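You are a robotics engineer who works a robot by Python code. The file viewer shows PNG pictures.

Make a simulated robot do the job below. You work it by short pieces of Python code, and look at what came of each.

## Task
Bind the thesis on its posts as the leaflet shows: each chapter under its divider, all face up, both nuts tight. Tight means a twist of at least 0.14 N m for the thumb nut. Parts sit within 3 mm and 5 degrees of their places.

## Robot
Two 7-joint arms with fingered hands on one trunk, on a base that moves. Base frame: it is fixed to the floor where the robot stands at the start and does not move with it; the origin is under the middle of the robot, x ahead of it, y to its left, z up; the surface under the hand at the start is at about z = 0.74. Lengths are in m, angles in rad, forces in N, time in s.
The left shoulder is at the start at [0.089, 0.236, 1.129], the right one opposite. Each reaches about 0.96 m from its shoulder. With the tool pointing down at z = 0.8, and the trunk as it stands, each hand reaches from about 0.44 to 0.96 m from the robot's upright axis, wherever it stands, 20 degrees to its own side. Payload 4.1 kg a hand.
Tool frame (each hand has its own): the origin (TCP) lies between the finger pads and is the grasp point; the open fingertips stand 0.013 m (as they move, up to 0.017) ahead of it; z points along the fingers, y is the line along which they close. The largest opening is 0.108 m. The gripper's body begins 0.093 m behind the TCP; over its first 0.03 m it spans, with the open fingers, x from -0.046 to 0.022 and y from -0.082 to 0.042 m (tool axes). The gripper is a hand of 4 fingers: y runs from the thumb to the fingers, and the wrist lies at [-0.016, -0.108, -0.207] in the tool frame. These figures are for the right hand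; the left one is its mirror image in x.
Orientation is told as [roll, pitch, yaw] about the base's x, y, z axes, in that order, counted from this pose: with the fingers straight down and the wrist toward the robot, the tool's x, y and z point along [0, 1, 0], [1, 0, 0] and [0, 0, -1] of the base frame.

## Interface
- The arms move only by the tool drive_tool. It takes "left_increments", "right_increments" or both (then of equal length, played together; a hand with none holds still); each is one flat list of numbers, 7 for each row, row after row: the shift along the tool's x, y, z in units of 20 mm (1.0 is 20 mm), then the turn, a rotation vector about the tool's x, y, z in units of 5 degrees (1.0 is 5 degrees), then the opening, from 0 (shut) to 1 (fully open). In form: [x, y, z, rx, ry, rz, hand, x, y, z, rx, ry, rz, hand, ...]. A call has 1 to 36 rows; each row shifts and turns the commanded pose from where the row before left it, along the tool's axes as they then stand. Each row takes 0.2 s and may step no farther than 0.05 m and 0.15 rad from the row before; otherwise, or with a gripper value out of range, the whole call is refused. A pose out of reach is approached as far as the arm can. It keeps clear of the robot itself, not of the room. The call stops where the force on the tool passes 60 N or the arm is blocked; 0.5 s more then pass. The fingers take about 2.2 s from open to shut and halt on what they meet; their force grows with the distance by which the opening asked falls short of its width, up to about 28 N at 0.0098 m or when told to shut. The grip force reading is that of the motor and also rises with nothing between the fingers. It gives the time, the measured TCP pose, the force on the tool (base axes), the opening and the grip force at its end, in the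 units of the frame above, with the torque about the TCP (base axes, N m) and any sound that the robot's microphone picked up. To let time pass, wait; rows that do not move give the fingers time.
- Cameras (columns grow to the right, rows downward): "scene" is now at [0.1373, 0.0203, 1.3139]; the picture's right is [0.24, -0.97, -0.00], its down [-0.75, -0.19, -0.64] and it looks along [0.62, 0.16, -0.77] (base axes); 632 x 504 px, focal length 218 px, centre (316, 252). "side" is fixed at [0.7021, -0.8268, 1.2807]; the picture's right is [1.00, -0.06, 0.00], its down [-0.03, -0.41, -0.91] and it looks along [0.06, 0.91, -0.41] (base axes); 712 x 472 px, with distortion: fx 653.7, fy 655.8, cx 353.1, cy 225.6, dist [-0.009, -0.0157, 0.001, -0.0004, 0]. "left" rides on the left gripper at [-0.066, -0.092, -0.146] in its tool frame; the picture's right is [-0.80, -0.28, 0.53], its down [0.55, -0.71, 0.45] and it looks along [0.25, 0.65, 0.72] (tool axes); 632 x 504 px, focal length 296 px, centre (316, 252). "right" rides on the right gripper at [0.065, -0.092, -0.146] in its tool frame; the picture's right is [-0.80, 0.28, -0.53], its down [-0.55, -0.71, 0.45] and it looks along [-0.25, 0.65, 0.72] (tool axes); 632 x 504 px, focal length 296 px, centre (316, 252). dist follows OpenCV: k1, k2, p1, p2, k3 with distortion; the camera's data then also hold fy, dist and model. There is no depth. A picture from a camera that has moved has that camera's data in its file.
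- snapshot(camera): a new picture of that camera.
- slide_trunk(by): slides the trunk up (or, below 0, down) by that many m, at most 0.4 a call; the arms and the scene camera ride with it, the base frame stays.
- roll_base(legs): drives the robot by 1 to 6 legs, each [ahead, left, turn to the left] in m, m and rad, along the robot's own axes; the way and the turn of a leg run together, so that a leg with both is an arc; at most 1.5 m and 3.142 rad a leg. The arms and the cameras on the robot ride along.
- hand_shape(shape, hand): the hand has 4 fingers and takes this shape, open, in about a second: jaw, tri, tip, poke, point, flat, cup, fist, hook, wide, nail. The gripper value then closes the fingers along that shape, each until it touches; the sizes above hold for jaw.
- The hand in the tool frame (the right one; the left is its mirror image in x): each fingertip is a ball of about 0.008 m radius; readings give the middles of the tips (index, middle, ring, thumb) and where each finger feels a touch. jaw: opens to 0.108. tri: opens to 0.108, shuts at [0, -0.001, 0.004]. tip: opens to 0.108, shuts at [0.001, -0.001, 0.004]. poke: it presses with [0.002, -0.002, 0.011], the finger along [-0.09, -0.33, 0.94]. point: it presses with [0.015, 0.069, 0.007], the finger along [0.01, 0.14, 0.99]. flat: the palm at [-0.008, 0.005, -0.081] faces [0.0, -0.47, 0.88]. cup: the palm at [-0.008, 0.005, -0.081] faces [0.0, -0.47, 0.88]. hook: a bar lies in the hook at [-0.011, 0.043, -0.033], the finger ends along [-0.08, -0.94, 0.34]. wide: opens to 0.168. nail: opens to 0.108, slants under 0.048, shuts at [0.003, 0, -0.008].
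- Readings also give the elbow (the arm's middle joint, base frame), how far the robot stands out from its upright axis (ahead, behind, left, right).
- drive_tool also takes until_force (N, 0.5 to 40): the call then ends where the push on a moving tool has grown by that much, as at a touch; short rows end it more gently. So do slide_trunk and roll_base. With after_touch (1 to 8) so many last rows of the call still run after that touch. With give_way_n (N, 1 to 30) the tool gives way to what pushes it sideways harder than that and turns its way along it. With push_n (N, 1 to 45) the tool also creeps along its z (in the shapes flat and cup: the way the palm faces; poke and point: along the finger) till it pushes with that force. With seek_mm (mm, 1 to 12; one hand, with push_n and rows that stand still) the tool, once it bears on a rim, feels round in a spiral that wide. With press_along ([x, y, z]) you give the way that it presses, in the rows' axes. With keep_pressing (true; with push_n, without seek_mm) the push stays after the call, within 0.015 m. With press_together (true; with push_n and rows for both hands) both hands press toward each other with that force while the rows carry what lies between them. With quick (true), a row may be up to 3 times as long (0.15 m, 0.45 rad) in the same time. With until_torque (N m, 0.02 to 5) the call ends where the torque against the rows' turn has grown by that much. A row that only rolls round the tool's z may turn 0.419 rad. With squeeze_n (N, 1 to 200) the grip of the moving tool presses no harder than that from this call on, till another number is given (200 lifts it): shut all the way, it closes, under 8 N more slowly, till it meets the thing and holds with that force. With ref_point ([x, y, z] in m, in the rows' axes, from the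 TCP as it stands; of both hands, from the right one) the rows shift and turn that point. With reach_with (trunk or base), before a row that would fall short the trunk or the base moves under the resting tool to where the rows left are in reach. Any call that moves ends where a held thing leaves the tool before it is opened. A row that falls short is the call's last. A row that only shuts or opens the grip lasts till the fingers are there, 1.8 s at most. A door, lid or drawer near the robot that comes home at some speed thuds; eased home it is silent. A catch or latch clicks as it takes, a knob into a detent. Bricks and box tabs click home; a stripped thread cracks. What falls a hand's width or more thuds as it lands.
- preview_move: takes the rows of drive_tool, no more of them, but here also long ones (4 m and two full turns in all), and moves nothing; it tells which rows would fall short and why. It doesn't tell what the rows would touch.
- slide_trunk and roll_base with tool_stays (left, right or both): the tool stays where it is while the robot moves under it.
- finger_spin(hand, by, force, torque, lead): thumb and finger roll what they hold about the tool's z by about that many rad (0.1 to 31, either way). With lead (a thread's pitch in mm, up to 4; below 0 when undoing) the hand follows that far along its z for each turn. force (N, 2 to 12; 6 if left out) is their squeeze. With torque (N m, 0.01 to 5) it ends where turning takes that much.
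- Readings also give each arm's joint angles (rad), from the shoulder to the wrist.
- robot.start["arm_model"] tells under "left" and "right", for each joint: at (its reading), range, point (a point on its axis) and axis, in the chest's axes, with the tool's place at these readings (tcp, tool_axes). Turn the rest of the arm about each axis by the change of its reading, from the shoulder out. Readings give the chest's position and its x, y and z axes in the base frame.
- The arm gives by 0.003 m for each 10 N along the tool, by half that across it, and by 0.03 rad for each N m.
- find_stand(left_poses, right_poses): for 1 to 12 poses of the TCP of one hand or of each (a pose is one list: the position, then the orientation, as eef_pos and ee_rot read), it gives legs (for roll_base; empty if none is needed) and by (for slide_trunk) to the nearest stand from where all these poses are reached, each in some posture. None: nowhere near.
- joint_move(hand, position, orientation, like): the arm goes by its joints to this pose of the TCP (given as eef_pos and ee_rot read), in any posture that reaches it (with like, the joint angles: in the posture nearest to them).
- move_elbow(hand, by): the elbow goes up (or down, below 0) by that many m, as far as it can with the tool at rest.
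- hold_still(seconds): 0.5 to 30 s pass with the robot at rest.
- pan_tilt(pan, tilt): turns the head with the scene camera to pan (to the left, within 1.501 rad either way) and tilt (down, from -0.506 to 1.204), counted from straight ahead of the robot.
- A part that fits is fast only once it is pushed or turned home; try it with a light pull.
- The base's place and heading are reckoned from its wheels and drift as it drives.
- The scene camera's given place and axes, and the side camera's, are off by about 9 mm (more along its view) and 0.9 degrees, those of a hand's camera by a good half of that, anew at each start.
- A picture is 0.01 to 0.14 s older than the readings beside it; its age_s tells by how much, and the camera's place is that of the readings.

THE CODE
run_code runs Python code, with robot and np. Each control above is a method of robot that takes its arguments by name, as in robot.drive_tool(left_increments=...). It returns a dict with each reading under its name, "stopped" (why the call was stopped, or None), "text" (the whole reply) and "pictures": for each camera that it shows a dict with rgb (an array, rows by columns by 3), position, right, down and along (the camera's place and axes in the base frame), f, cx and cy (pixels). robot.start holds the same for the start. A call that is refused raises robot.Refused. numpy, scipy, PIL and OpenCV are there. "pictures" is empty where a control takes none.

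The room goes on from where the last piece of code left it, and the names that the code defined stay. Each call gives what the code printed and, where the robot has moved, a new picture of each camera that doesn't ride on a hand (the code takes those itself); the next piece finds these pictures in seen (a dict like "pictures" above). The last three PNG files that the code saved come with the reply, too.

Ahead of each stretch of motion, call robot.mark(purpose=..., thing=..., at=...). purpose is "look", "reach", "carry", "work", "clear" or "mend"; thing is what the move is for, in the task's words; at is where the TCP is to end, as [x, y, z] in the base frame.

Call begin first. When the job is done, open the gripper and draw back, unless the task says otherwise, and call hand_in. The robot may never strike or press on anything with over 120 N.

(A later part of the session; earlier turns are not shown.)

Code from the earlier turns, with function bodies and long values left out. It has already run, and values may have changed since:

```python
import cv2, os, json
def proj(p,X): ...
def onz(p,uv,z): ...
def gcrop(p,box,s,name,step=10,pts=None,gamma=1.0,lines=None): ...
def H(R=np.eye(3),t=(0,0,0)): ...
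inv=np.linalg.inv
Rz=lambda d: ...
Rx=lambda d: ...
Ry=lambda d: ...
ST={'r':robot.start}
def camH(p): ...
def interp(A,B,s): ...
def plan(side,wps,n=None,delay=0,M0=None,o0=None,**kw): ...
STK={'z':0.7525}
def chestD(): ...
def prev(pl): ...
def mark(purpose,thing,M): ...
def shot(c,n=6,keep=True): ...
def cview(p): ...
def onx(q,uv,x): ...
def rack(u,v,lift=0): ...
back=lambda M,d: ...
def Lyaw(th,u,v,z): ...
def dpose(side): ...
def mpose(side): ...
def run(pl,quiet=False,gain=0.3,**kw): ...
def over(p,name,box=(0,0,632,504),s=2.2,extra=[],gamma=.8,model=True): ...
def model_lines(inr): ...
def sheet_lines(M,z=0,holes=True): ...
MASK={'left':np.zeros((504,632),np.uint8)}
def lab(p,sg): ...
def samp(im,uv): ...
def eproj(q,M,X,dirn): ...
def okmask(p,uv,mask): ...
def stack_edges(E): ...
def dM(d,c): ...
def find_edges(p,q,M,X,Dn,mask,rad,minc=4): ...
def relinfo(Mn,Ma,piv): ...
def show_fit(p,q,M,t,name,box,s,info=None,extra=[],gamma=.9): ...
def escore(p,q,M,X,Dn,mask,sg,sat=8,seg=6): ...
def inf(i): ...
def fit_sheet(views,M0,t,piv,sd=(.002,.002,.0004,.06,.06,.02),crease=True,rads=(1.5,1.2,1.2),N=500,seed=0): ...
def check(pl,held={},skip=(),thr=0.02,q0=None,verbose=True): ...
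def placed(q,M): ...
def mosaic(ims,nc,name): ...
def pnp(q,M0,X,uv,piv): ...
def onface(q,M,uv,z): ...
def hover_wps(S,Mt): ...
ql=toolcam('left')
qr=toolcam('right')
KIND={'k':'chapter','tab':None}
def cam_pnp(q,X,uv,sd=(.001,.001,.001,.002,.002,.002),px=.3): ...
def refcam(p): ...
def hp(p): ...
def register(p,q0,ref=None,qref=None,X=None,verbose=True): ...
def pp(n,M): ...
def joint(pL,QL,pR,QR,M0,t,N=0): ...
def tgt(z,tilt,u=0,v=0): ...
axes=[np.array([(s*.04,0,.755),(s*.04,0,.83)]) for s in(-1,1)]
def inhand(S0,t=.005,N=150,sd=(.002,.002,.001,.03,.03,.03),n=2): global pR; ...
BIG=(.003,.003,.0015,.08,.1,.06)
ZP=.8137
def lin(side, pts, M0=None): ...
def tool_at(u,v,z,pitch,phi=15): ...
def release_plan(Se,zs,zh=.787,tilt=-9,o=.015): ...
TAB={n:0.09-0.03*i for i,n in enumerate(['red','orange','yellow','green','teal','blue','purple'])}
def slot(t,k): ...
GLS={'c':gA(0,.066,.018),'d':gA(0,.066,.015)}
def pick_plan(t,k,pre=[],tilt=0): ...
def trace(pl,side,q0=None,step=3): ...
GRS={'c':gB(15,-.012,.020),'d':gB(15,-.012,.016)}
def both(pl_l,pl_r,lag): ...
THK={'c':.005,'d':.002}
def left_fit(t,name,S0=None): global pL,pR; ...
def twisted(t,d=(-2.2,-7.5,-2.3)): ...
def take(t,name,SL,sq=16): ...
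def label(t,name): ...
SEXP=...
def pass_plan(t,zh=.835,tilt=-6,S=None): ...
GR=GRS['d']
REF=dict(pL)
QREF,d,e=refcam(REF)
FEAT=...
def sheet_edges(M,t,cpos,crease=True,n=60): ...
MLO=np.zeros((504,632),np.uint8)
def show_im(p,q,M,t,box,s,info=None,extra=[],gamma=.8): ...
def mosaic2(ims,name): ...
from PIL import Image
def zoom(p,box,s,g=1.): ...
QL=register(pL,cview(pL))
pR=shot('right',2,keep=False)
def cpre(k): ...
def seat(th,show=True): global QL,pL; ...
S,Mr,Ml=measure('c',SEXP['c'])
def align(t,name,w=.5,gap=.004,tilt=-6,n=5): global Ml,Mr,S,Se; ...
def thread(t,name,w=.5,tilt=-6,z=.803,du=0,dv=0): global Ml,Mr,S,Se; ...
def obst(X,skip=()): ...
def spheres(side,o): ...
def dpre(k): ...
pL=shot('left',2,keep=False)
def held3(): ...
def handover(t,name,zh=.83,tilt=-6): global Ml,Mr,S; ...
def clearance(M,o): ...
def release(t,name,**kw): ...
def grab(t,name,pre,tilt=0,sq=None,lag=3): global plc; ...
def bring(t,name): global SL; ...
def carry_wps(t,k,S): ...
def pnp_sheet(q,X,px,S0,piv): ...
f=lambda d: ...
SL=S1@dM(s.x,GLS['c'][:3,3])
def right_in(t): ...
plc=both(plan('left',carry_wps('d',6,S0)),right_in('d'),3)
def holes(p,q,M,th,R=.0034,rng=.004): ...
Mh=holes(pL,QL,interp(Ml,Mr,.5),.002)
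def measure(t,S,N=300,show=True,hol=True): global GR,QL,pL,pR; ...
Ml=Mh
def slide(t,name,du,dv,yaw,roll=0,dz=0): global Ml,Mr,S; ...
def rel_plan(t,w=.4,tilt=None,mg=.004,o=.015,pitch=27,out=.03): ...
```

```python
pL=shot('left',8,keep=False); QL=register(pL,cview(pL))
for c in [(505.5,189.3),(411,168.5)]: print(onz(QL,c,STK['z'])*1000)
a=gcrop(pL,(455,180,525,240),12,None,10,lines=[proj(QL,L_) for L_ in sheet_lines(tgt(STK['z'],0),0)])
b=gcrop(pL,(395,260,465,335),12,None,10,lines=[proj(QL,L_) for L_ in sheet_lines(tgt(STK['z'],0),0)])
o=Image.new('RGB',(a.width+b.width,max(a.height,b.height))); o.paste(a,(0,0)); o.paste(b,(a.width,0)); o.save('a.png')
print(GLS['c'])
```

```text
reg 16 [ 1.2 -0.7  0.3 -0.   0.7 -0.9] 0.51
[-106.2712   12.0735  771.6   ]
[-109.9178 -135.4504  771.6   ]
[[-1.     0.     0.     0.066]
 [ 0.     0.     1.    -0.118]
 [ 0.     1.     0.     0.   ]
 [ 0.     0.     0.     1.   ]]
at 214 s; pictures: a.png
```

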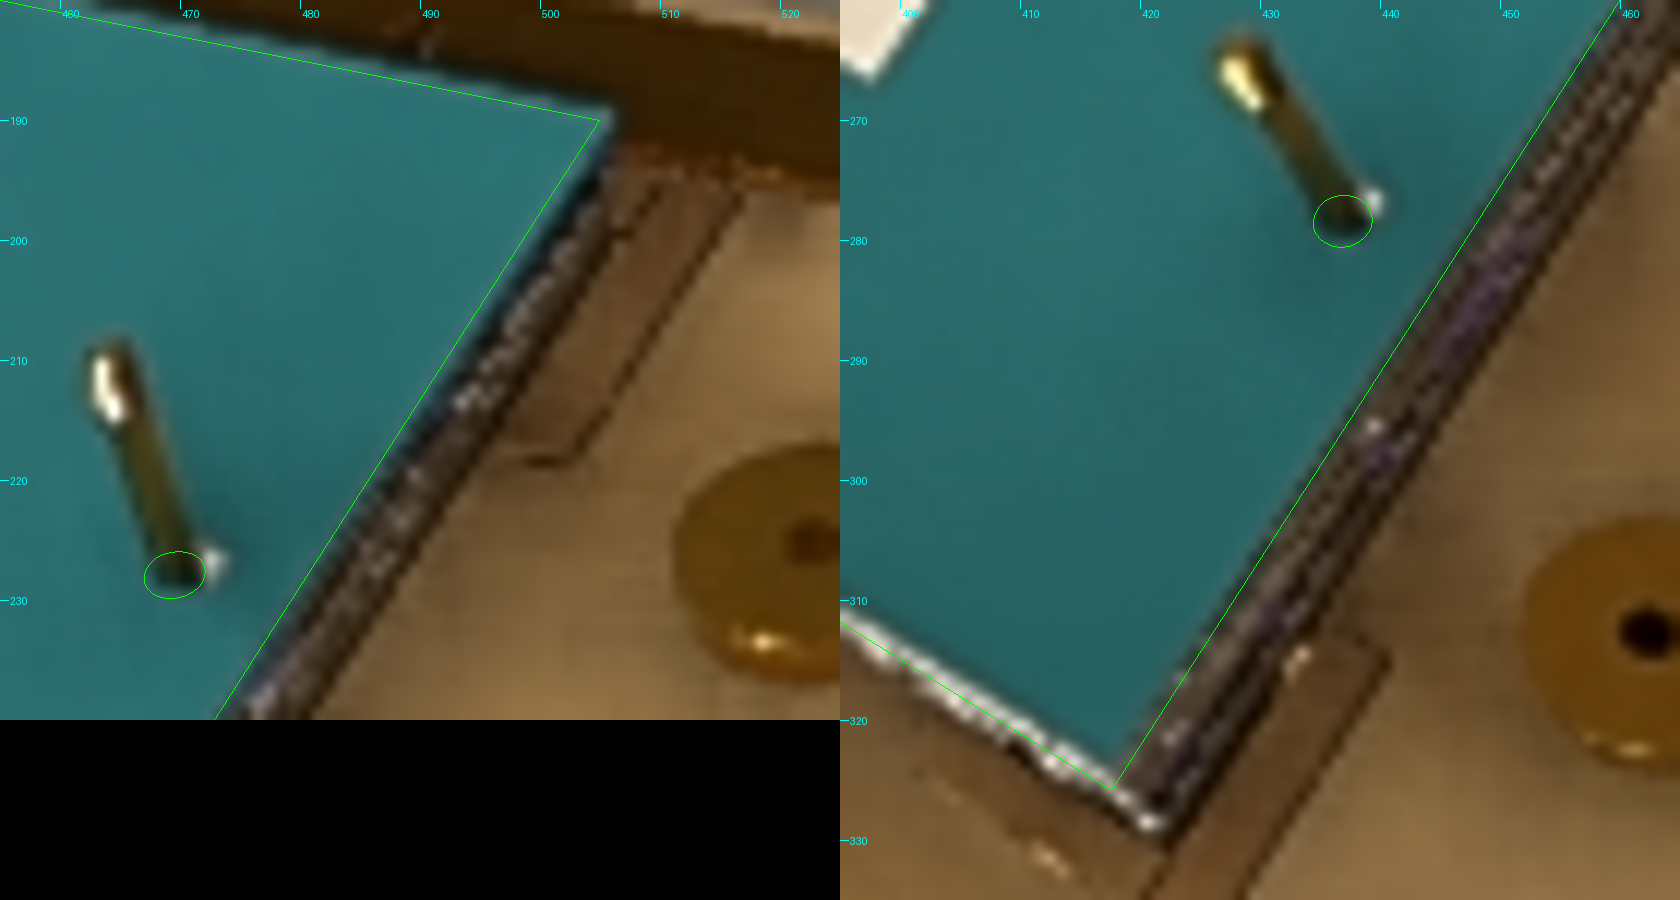

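```python
GLS['c']=GLS['c'].copy(); GLS['c'][:3,3]=[.056,-.1155,0]
def twisted(t,d=None):
    d=d if d is not None else ((-2.2,-7.,-2.3) if t=='d' else (-1.5,-7.5,-5)); G=GLS[t]; return inv(G)@dM(np.r_[0,0,0,np.radians(d)],G[:3,3])
grab('c','green',cpre(3),tilt=-2,sq=25)
```

```text
rows 22 near: {'left c3': (-5, 21), 'left c4': (7, 20)} [('left', 'margin 0.07 err 0.0000')]
 preview: ['every row is in reach']
   left at [ 0.2232 -0.4368  0.8772] err mm [-0.4 -2.3  1.4] deg [-0.06 -0.06 -0.08] F [ 0.4  1.  -0.5] open 0.001 grip 25.1 q [ 1.25  0.48 -1.49  1.68  0.63 -1.56  1.95]
 t 219.6 stopped: None ['left_touch: [[-0.0079, 0.0011, 0.0038], [0.0096, 0.0013, 0.0033], [0.0285, 0.0008, 0.0011], [-0.0002, -0.0042, 0.0032]]']
 rows 32 near: {'left c4': (13, 0), 'left sheet desk': (-2, 0), 'left sheet rackC': (-39, 0), 'left sheet right': (16, 29)} [('left', 'margin 0.22 err 0.0000'), ('right', 'margin 0.40 err 0.0000')]
 preview: ['every row is in reach']
at 220 s; pictures: scene, side, a.png
```

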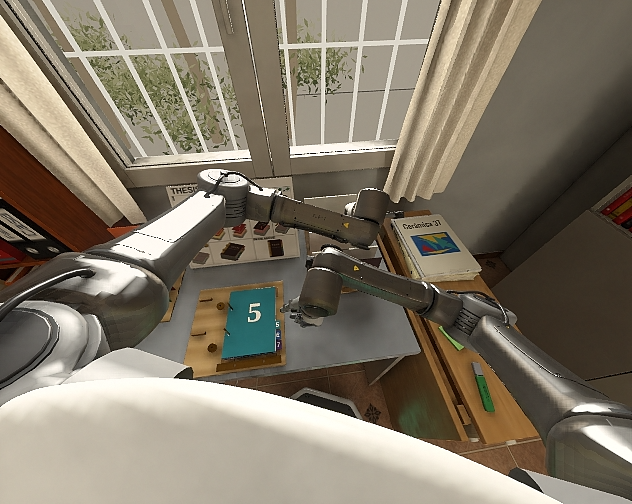

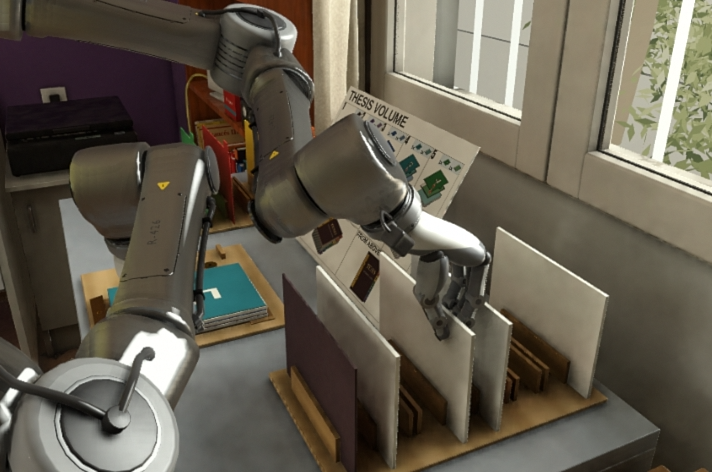

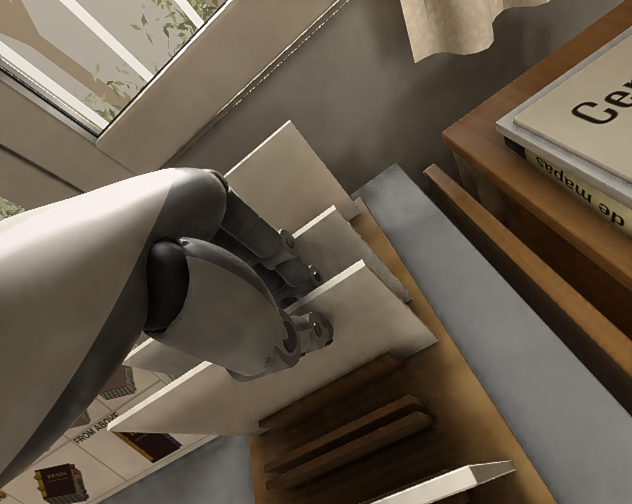

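```python
def left_fit(t,name,S0=None):
    global pL,pR
    KIND['k']='chapter' if (t=='c' and name!='cover') else 'plain'; KIND['tab']=TAB[name] if t=='d' else None
    th=THK[t] if KIND.get('thk') is None else KIND['thk']
    pL=shot('left',3,keep=False); pR=shot('right',3,keep=False); G=GLS[t]
    m=MASK['left'].copy(); cv2.fillPoly(m,[np.int32([(0,380),(175,385),(185,420),(130,504),(0,504)])],1)
    starts=[S0] if S0 is not None else [twisted(t),twisted(t,(-3,-7,-2)),twisted(t,(-1,-8,-10)),twisted(t,(1,-9,-16))][:4 if t=='c' else 2]
    fs=[fit_sheet([(pL,ql,m)],s0,th,G[:3,3],sd=(.002,.002,.0007,.04,.04,.04),N=500,seed=i) for i,s0 in enumerate(starts)]
    S,info=max(fs,key=lambda f:f[1]['score']+f[1]['inl']/250); print(' left in hand',relinfo(inv(G),S,G[:3,3]),inf(info))
    show_fit(pL,ql,S,th,'a.png',(60,220,500,504),2.2,info)
    show_fit(pR,placed(qr,dpose('right')),dpose('left')@S,th,'b.png',(100,220,460,430),2.5)
    return S
low,_=check(plc,held={'left':inv(twisted('c',(1,-9,-17)))},skip=('c3','rackC','desk'),thr=.04)
if min(v[0] for k,v in low.items() if k[0]=='left sheet')>.002: bring('c','green')
```

```text
rows 32 near: {'left c4': (13, 0), 'left sheet c4': (28, 16), 'left sheet c1': (32, 17), 'hands ': (32, 31), 'left sheet right': (23, 19)} [('left', 'margin 0.22 err 0.0000'), ('right', 'margin 0.40 err 0.0000')]
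   left at [ 0.1123 -0.0892  1.02  ] err mm [ 1.  -0.   0.5] deg [-0.    0.16  0.1 ] F [-0.1  0.8 -0.7] open 0.0 grip 25.3 q [ 1.07  1.41 -0.92  2.08  2.33 -1.51 -1.59]
   right at [ 0.1459 -0.1615  1.0658] err mm [ 0.5  0.7 -0.6] deg [ 0.07  0.16 -0.27] F [-0.1  0.3  0.6] open 0.0256 grip 0.0 q [ 1.51  0.33 -1.09  1.51 -1.85  1.09 -2.37]
 t 226.7 stopped: None ['left_touch: [[-0.0103, 0.0012, 0.0033], [0.0106, 0.0017, 0.0036], [0.0277, 0.0011, -0.0012], [-0.0009, -0.0041, 0.0031]]']
 left in hand pivot shift mm [-2.5  1.8 -2.2] rot deg [ -1.84   1.12 -19.21] {'n': 281, 'inl': 260, 'rms': 0.28, 'score': 0.574}
at 227 s; pictures: scene, side, a.png, b.png
```

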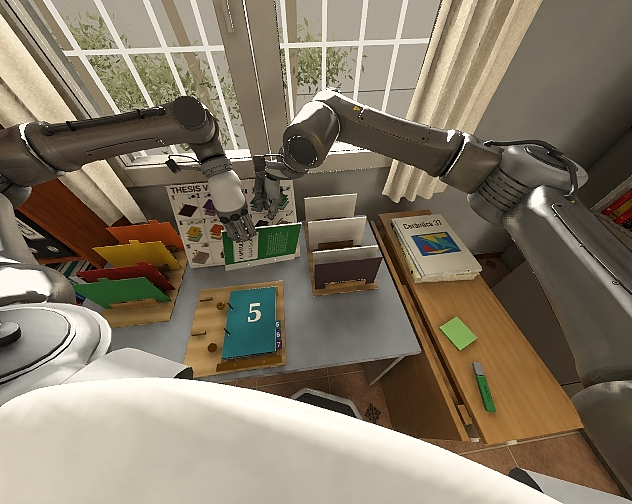

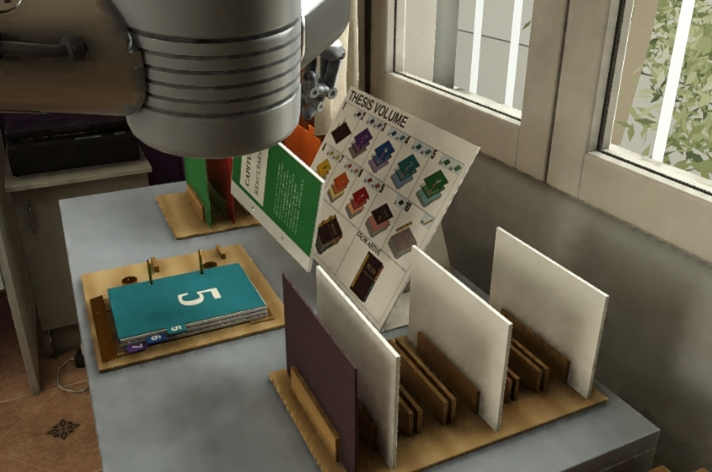

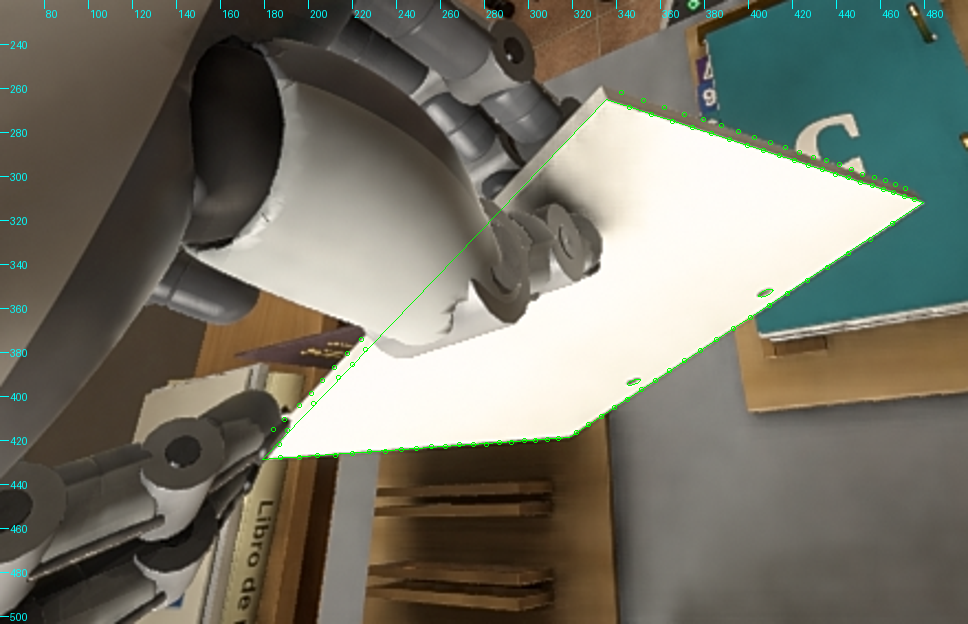

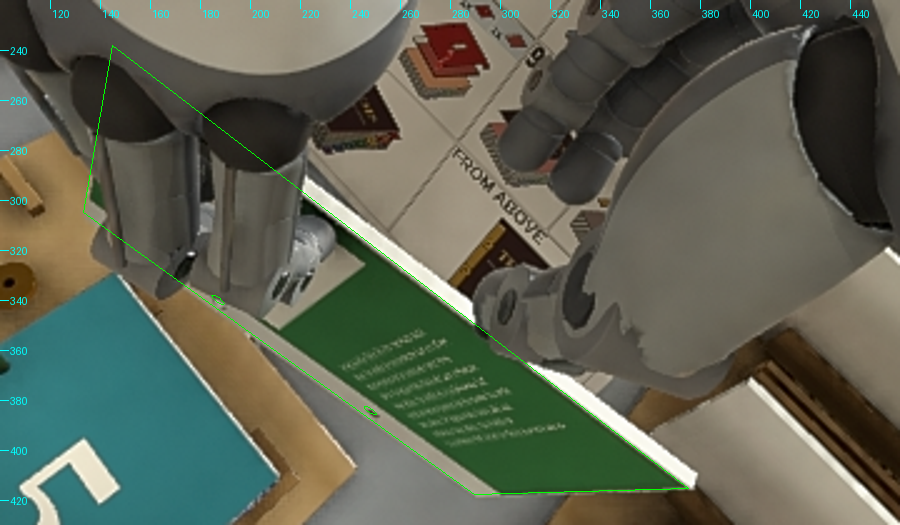

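```python
def take_plan(t):
    Gt=dpose('left')@SL@GRS[t]; return {'right':plan('right',[(back(Gt,.036),.024,1.3),(Gt,.016,2.)])+[(Gt,0)]}
def take(t,name,SL,sq=16):
    pl=take_plan(t); mark('reach',label(t,name)+', fore edge',pl['right'][-1][0]); return run(pl,squeeze_n=sq)
def take_ok(t):
    pl=take_plan(t); low,_=check(pl,held={'left':inv(SL)},thr=.04); return 'every row is in reach' in prev(pl) and low[('hands','')][0]>.012
SEXP['c']=inv(GRS['c'])@dM(np.r_[.0008,.003,.002,np.radians([-12,0,0])],GRS['c'][:3,3]); print(relinfo(inv(GRS['c']),SEXP['c'],GRS['c'][:3,3]))
if take_ok('c'): handover('c','green',zh=.833,tilt=-8)
```

```text
pivot shift mm [0.8 3.  2. ] rot deg [-12.  -0.  -0.]
 rows 8 near: {'hands ': (23, 7), 'left sheet right': (1, 7)} [('right', 'margin 0.63 err 0.0000')]
 preview: ['every row is in reach']
   right at [ 0.1332 -0.1576  1.0022] err mm [ 0.1 -3.1  0.3] deg [-0.21 -0.17  0.26] F [ 1.4  0.1 -0.3] open 0.0123 grip 15.8 q [ 1.3   0.35 -1.1   1.6  -2.01  0.94 -2.15]
 t 229.2 stopped: None ['left_touch: [[-0.0082, 0.0023, 0.0034], [0.0095, 0.0012, 0.0041], [0.0272, 0.0004, -0.0008], [-0.0005, -0.0037, 0.0023]]', 'right_touch: [[0.0084, 0.0053, 0.0029], [-0.0103, 0.0058, 0.0014], -, [0.0021, 0.0003, -0.0001]]']
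 held True
 rows 26 near: {'right sheet left': (-1, 4)} [('left', 'margin 0.42 err 0.0000'), ('right', 'margin 0.64 err 0.0000')]
   left at [0.15   0.0453 1.0012] err mm [-0.   0.3  1.2] deg [ 0.1  -0.05  0.07] F [-0.7 -0.1 -0.3] open 0.0202 grip 0.0 q [ 0.84  1.77 -0.94  2.    2.38 -1.19 -1.4 ]
   right at [-0.0133 -0.1192  0.8464] err mm [-0.5 -1.5 -0.5] deg [0.06 0.03 0.01] F [-1.4  0.1  0.6] open 0.007 grip 16.0 q [ 0.44  0.28 -1.    1.75 -2.02  0.88 -0.71]
 t 235.9 stopped: None ['right_touch: [[0.0083, 0.0054, 0.0035], [-0.0094, 0.0049, 0.0041], -, [0.0023, -0.0016, 0.001]]']
 in hand pivot shift mm [ 1.3  5.2 -1.3] rot deg [-9.53  0.7  -1.57] {'n': 458, 'inl': 405, 'rms': 0.35, 'score': 0.745}
 reg 16 [ 0.5 -1.1  0.5  1.4  0.2 -1.3] 0.48
 right holes mid mm [  3.17   1.42 834.2 ] rot deg [-5.47  0.78 -1.52]
 left holes mid mm [  1.75   2.6  832.55] rot deg [-5.15  0.63 -1.19]
  {'n': 425, 'inl': 345, 'rms': 0.38, 'score': 0.712}
 holes near [-37.21   3.89 833.73] far [ 42.71   2.27 832.81] mid [  2.75   3.08 833.27] yaw -1.16
at 236 s; pictures: scene, side, a.png
```

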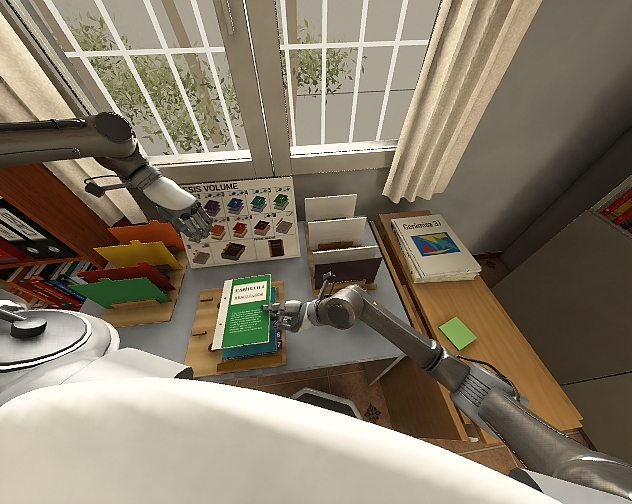

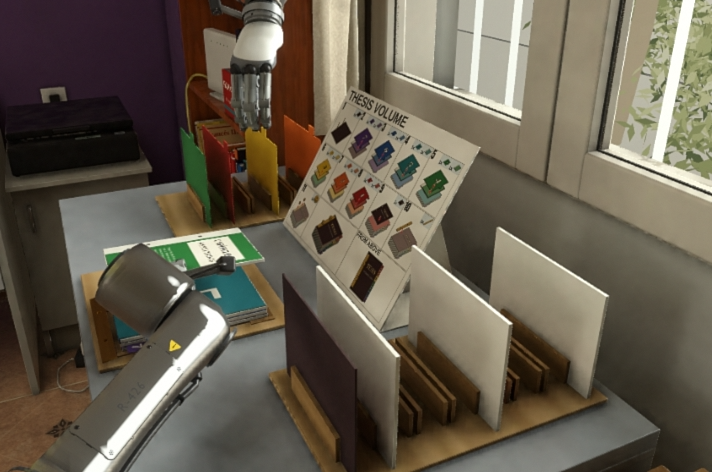

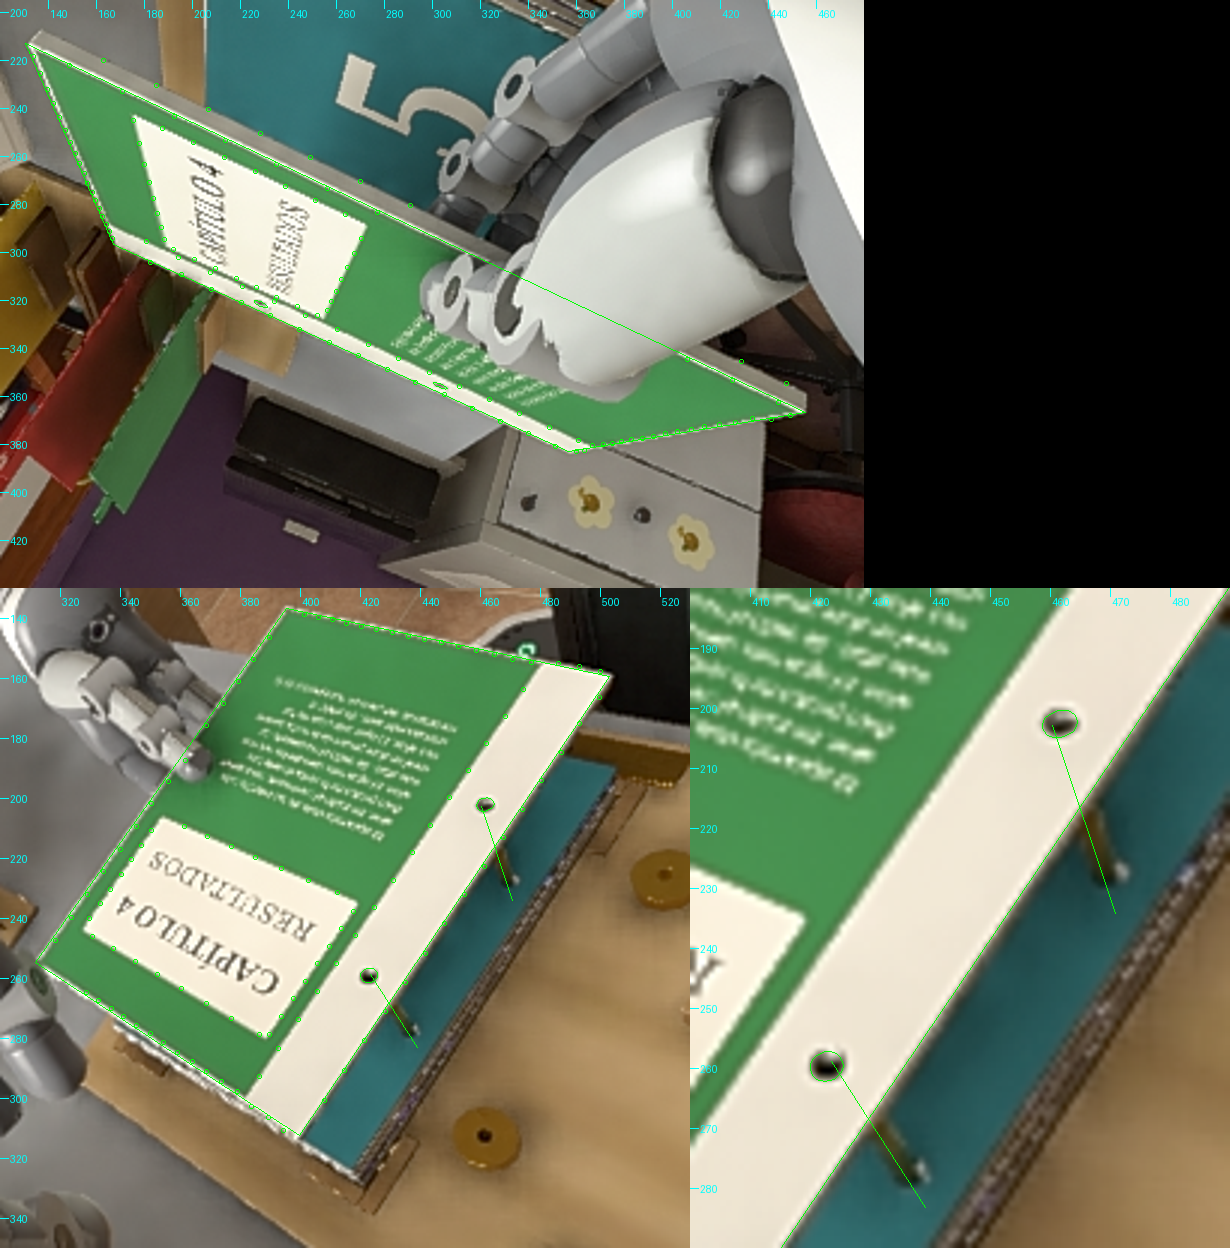

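```python
def tilts(z=.803):
    Se=inv(dpose('right'))@interp(Ml,Mr,.4)
    return {tl:(round(clearance(tgt(z,tl)@inv(Se),.004)[0]*1000,1),round(clearance(tgt(z,tl)@inv(Se),.015)[0]*1000,1)) for tl in (-6,-7,-8,-9,-10,-11,-12)}
print(tilts())
align('c','green',w=.4,gap=.005,tilt=-8,n=4)
```

```text
{-6: (np.float64(1.0), np.float64(-0.8)), -7: (np.float64(3.6), np.float64(1.8)), -8: (np.float64(6.2), np.float64(4.3)), -9: (np.float64(8.9), np.float64(6.9)), -10: (np.float64(11.5), np.float64(9.6)), -11: (np.float64(14.1), np.float64(12.2)), -12: (np.float64(16.8), np.float64(14.9))}
   right at [-0.015  -0.1191  0.8399] err mm [-1.9  1.2  0.2] deg [0.17 0.29 0.01] F [ 0.7 -0.2 -0.3] open 0.0064 grip 16.0 q [ 0.46  0.29 -1.01  1.74 -2.03  0.91 -0.71]
 t 237.2 stopped: None ['right_touch: [[0.009, 0.0048, 0.005], [-0.0082, 0.0053, 0.0051], -, [0.0014, -0.0002, 0.0005]]']
 in hand pivot shift mm [ 1.5  7.3 -2.3] rot deg [-8.95  1.59 -2.7 ] {'n': 458, 'inl': 447, 'rms': 0.21, 'score': 0.753}
 reg 16 [ 0.3 -1.1  0.2  0.9  0.1 -1.7] 0.54
 right holes mid mm [  2.52   1.31 821.5 ] rot deg [-7.46  1.09 -1.23]
 left holes mid mm [  1.11   0.16 820.31] rot deg [-7.29  0.92 -1.21]
  {'n': 429, 'inl': 352, 'rms': 0.37, 'score': 0.731}
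 holes near [-37.88   1.45 821.56] far [ 42.06  -0.35 820.28] mid [  2.09   0.55 820.92] yaw -1.28
at 237 s; pictures: scene, side, a.png
```

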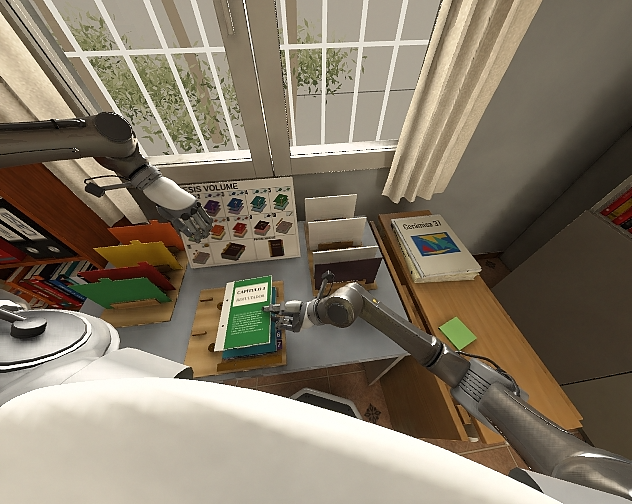

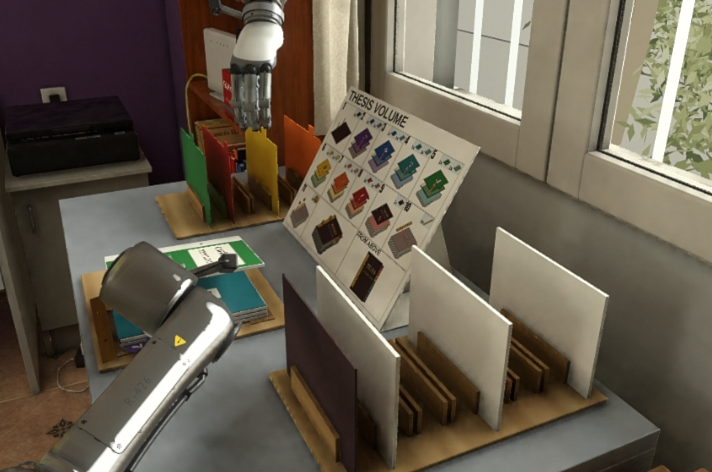

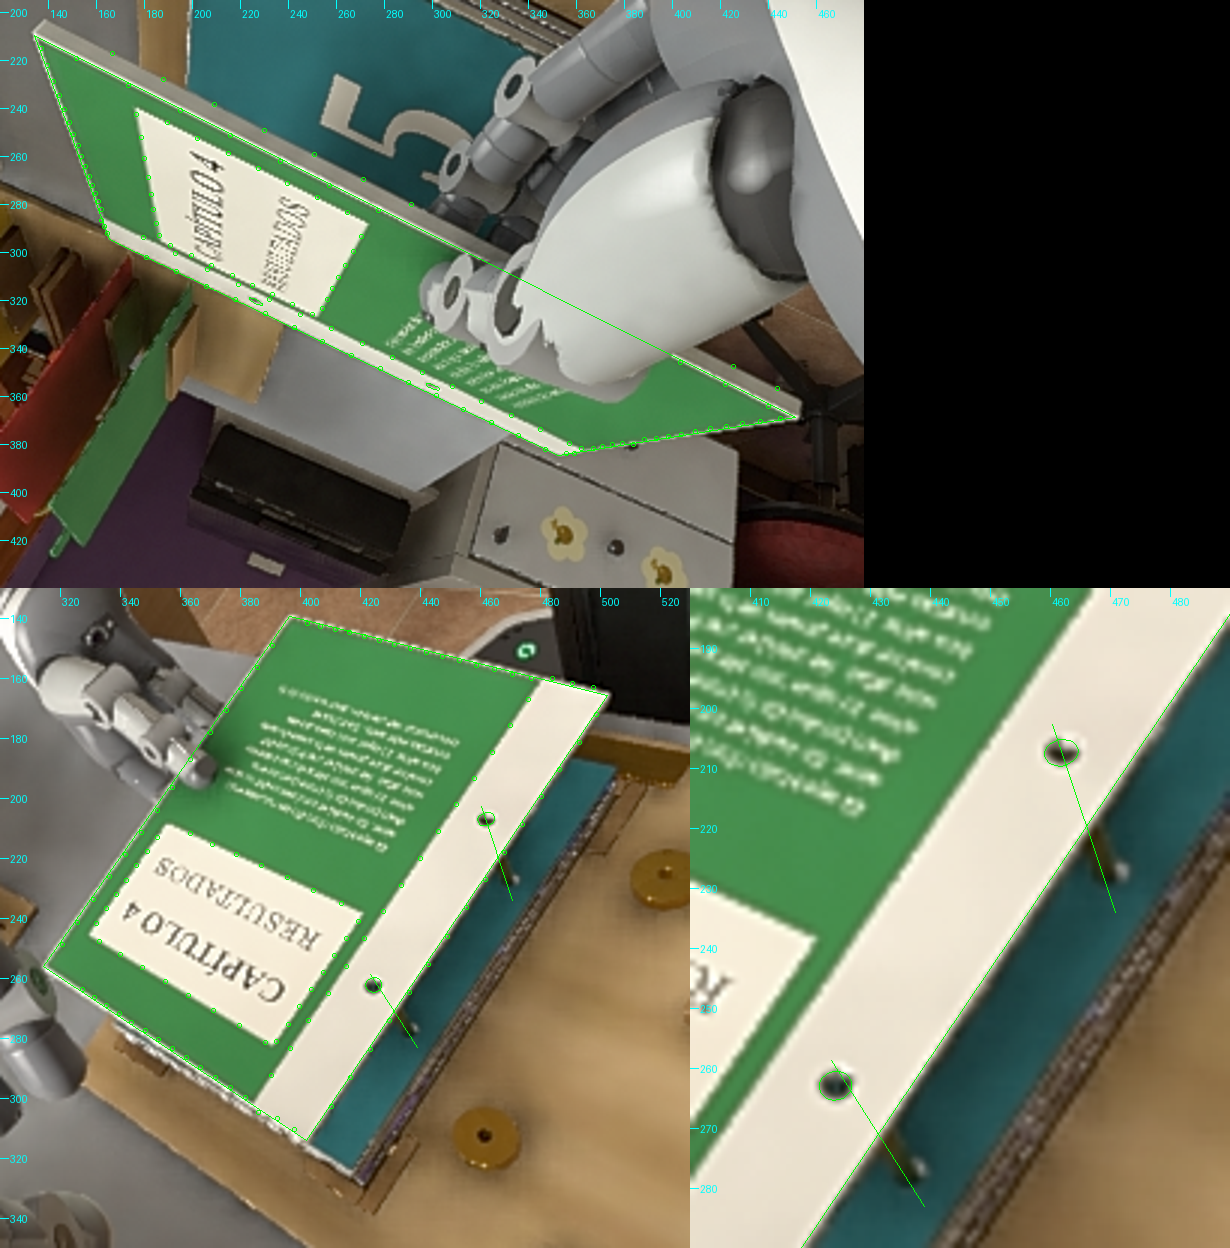

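```python
thread('c','green',w=.3,z=.803,tilt=-8,du=-.0002)
```

```text
right at [-0.0145 -0.1205  0.8228] err mm [-1.4  0.6  0.2] deg [-0.03  0.29 -0.03] F [-1.  -0.8  0.2] open 0.0064 grip 15.9 q [ 0.46  0.29 -1.03  1.7  -2.01  0.88 -0.78]
 t 239.2 stopped: None ['right_touch: [[0.0093, 0.0051, 0.0038], [-0.0094, 0.0044, 0.0052], -, [0.0012, -0.0018, 0.0004]]']
 in hand pivot shift mm [ 1.4  7.2 -2.1] rot deg [-8.12  2.18 -2.69] {'n': 459, 'inl': 453, 'rms': 0.2, 'score': 0.752}
 reg 16 [ 0.5 -1.2  0.5  1.1  0.1 -1.5] 0.43
 right holes mid mm [ -0.41   1.09 804.96] rot deg [-7.4   0.69 -0.05]
 left holes mid mm [ -1.65   0.05 803.75] rot deg [-7.09  0.53  0.06]
  {'n': 438, 'inl': 387, 'rms': 0.33, 'score': 0.724}
at 239 s; pictures: scene, side, a.png
```

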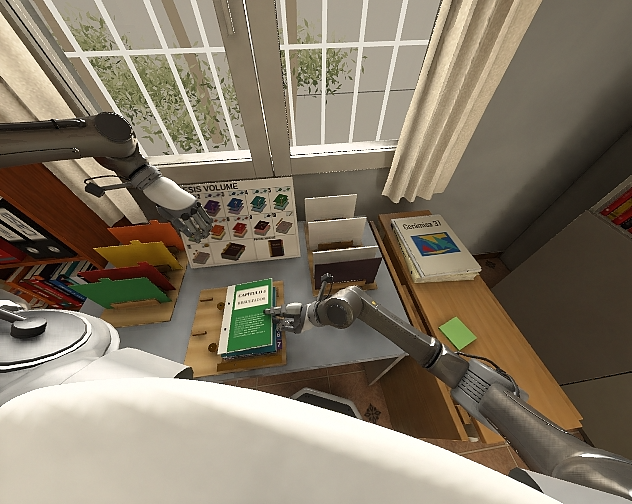

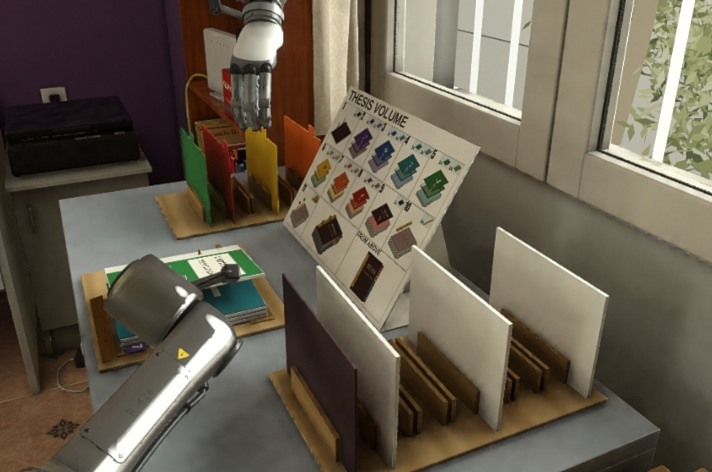

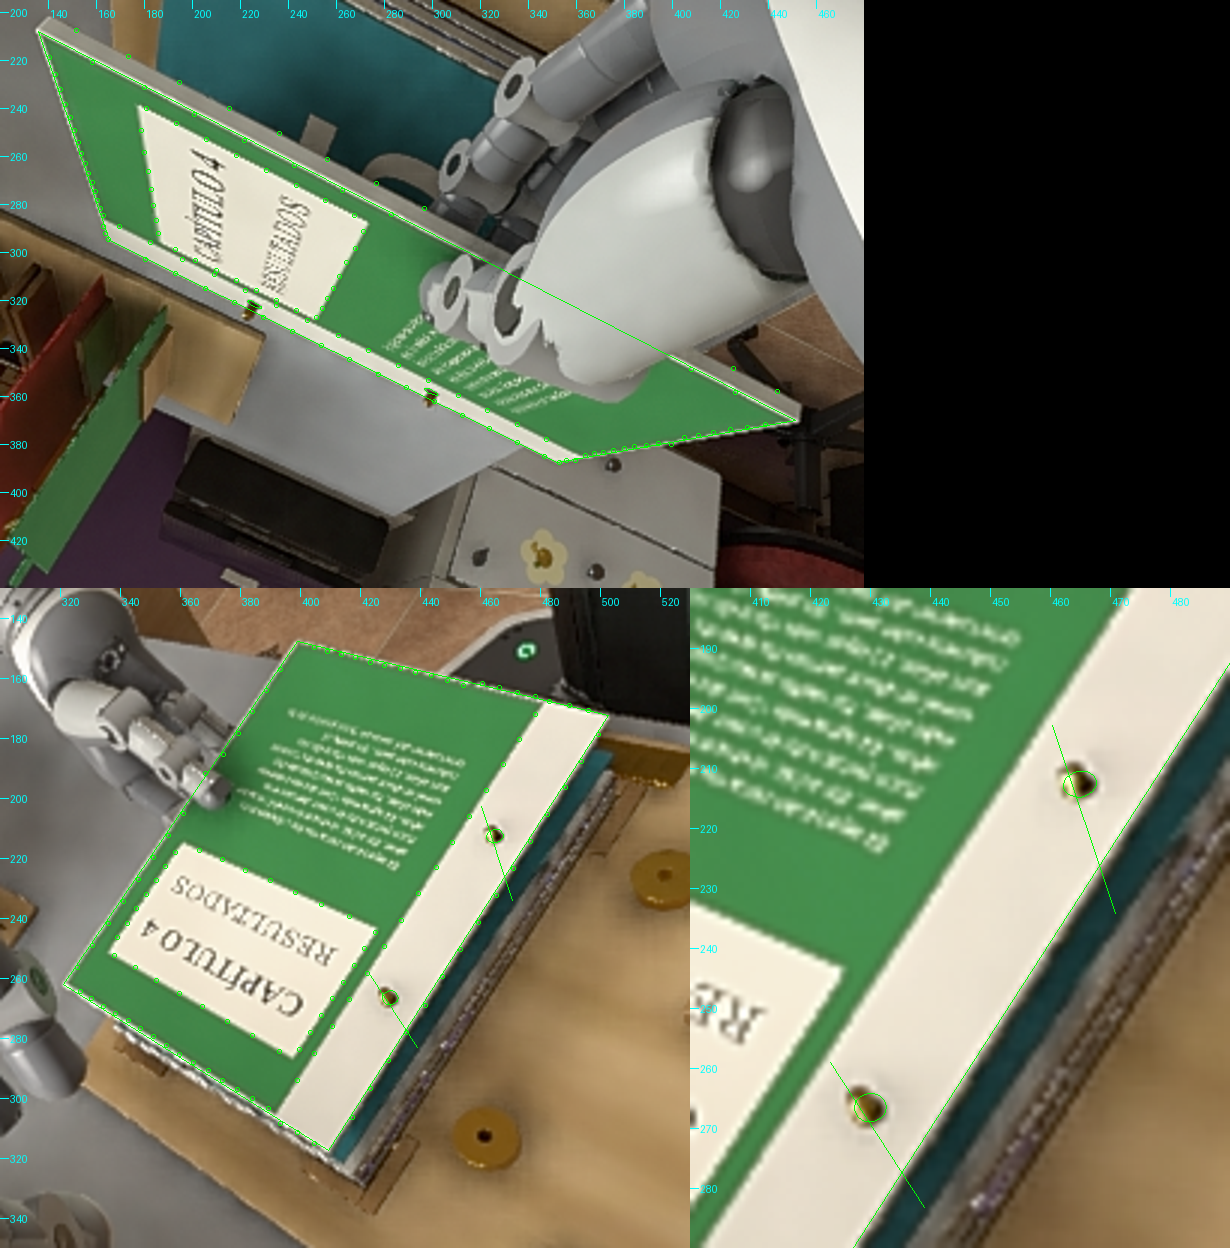

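```python
release('c','green',w=.5,tilt=-10)
for tl in (0,-4):
    pl={'left':pick_plan('d',0,pre=[(Lyaw(-55,.13,.17,.98),.016)],tilt=tl)}; check(pl,thr=.04)
prev(pl); trace(pl,'left')
```

```text
zh 0.7941 A [-0.0128 -0.1201  0.818 ] B [-0.0128 -0.1211  0.8046] rows 14 [7, 6, 4, 7, 8, 10, 10, 9, 8, 8, 9, 10, 28, 46]
   right at [-0.0235 -0.1813  0.8324] err mm [-0.7 -0.1  0.4] deg [-0.06  0.29 -0.01] F [ 0.   0.6 -0.7] open 0.0237 grip 0.0 q [ 0.69  0.33 -1.05  1.94 -2.31  1.41 -0.37]
 t 243.5 stopped: None []
 reg 16 [ 0.6 -0.9  0.   1.   0.3 -1.6] 2.13
 seat holes mid mm [ -0.48   0.5  774.31] rot deg [ 0.21  0.43 -0.29]
  {'n': 440, 'inl': 351, 'rms': 0.36, 'score': 0.73}
{'z': 0.7766000000000001, 'n': 7}
 rows 22 near: {'left d1': (5, 20), 'left d0': (-3, 21)} [('left', 'margin 0.05 err 0.0000')]
 rows 22 near: {'left d1': (8, 20), 'left d0': (-3, 21)} [('left', 'margin 0.02 err 0.0000')]
 preview: ['every row is in reach']
0 [ 0.83  1.78 -0.94  2.    2.38 -1.17 -1.39] 0.0 [-0.06  0.32  1.31]
3 [ 0.74  1.95 -1.    2.06  2.46 -0.9  -1.28] 0.0 [-0.11  0.33  1.35]
6 [ 0.68  2.1  -1.1   2.12  2.52 -0.61 -1.14] 0.0 [-0.15  0.33  1.39]
9 [ 0.59  2.21 -1.18  2.2   2.51 -0.32 -0.91] 0.0 [-0.18  0.32  1.42]
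12 [ 0.25  2.31 -1.05  2.29  2.51  0.08 -0.6 ] 0.0 [-0.17  0.29  1.46]
15 [-0.1   2.37 -0.87  2.32  2.77  0.39 -0.49] 0.0 [-0.13  0.26  1.47]
18 [-0.37  2.23 -0.67  2.26  2.84  0.53 -0.55] 0.0 [-0.09  0.28  1.43]
21 [-0.48  2.21 -0.58  2.24  2.83  0.55 -0.54] 0.0 [-0.08  0.28  1.41]
at 244 s; pictures: scene, side, a.png
```

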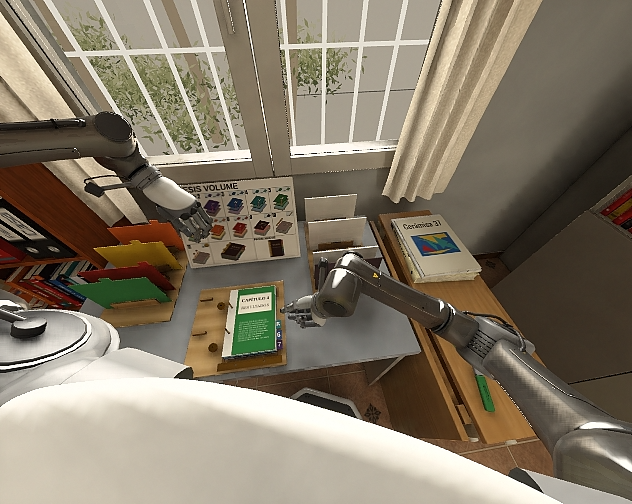

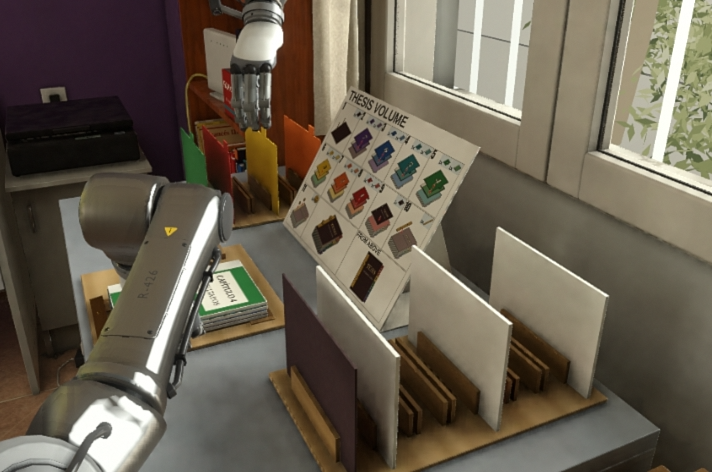

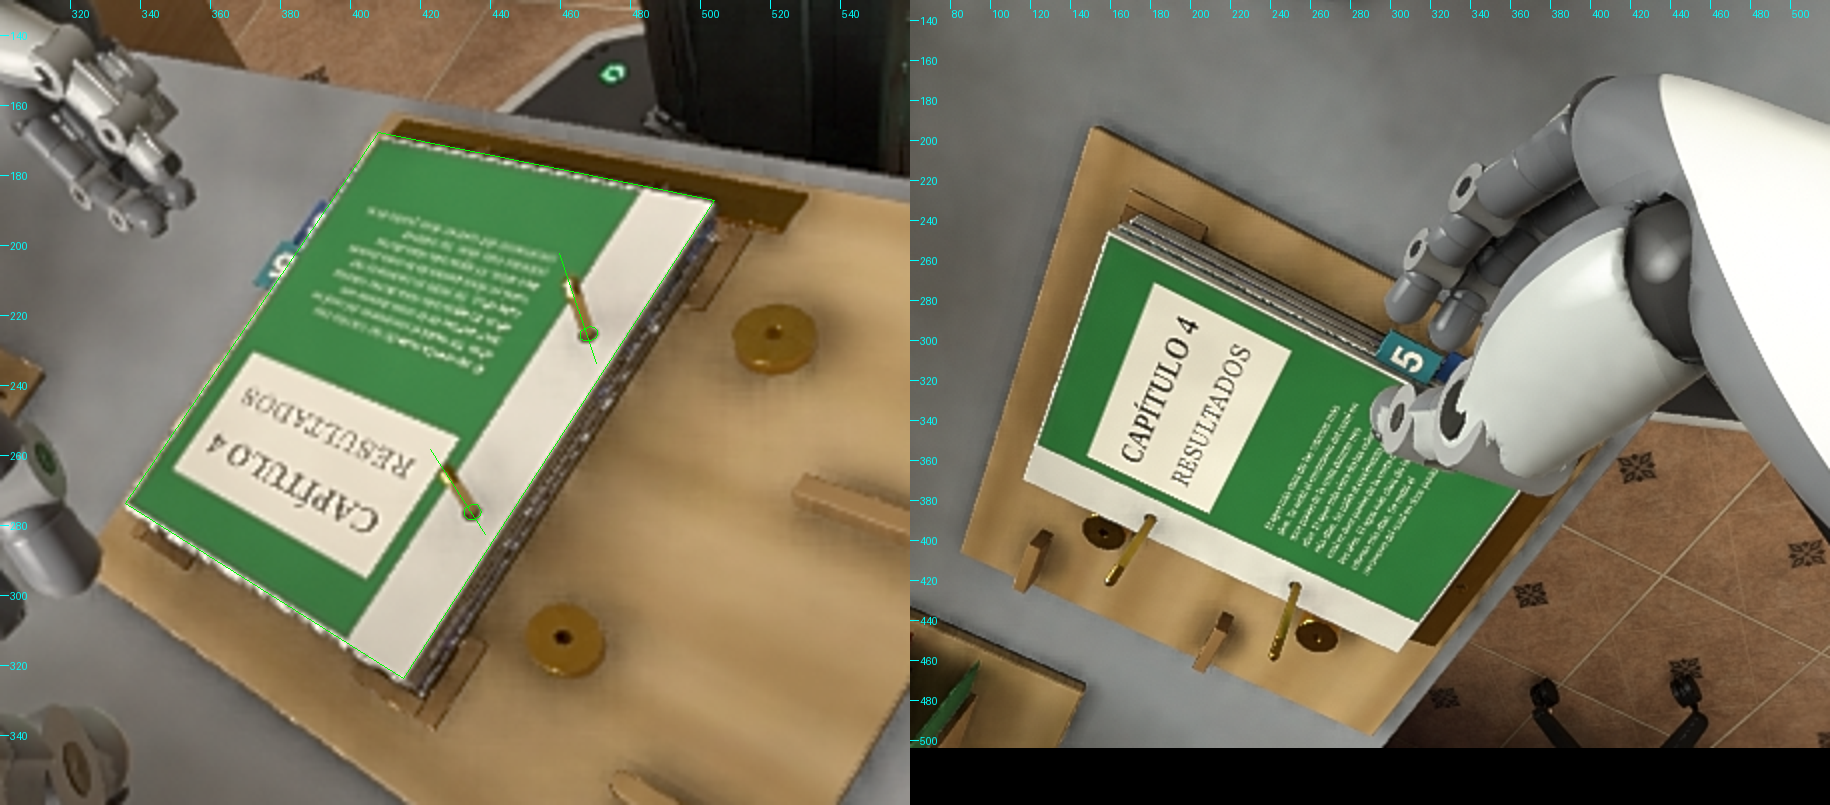

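```python
print(FEAT.round(4))
def register(p,q0,ref=None,qref=None,X=None,verbose=True):
    ref=ref or REF; qref=qref or QREF; X=FEAT if X is None else X
    Hm=cv2.findHomography(proj(qref,X),proj(q0,X))[0]; A=cv2.warpPerspective(hp(ref),np.array([[1,0,-.5],[0,1,-.5],[0,0,1]])@Hm@np.array([[1,0,.5],[0,1,.5],[0,0,1]]),(632,504),flags=cv2.INTER_CUBIC)
    a=cv2.perspectiveTransform(proj(qref,X)[None],Hm)[0]-.5
    b,st,er=cv2.calcOpticalFlowPyrLK(A,hp(p),np.float32(a),None,winSize=(13,13),maxLevel=1,criteria=(3,40,.003)); ok=st.ravel()>0
    for it in range(6):
        q,d,e=cam_pnp(q0,X[ok],b[ok]+.5); res=np.linalg.norm(proj(q,X)-b-.5,axis=1); j=np.argmax(res*ok)
        if res[j]<.5 or ok.sum()<=9: break
        ok[j]=False
    ST['reg']=(res,ok,b)
    if verbose: print(' reg',ok.sum(),(d*1000).round(1),round(e,2))
    return q
QL=register(pL,cview(pL)); print(ST['reg'][0].round(2),ST['reg'][1])
gcrop(pL,(260,100,632,504),3,'a.png',20,pts=ST['reg'][2]+.5)
```

```text
[[ 0.1389  0.1273  0.7472]
 [ 0.0623  0.0439  0.7614]
 [-0.0687  0.0488  0.7615]
 [-0.1336  0.0303  0.7505]
 [-0.1145  0.0306  0.753 ]
 [ 0.0973  0.0775  0.755 ]
 [ 0.0911  0.0788  0.755 ]
 [ 0.0982  0.1181  0.755 ]
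 [ 0.0913  0.1177  0.755 ]
 [-0.0182  0.0782  0.755 ]
 [-0.0255  0.0787  0.755 ]
 [-0.0171  0.1181  0.755 ]
 [-0.0246  0.1177  0.755 ]
 [ 0.1119  0.02    0.749 ]
 [ 0.0762  0.0202  0.749 ]
 [-0.0774  0.0205  0.749 ]]
 reg 10 [ 0.6 -0.9  0.   1.   0.3 -1.7] 0.15
[ 0.01  0.14  0.27  0.05  0.13  2.55  2.26  0.09  0.22  0.55  0.72  0.3   0.13  6.4  23.64 15.87] [ True  True  True  True  True False False  True  True  True False  True  True False False False]
at 244 s; pictures: a.png
```

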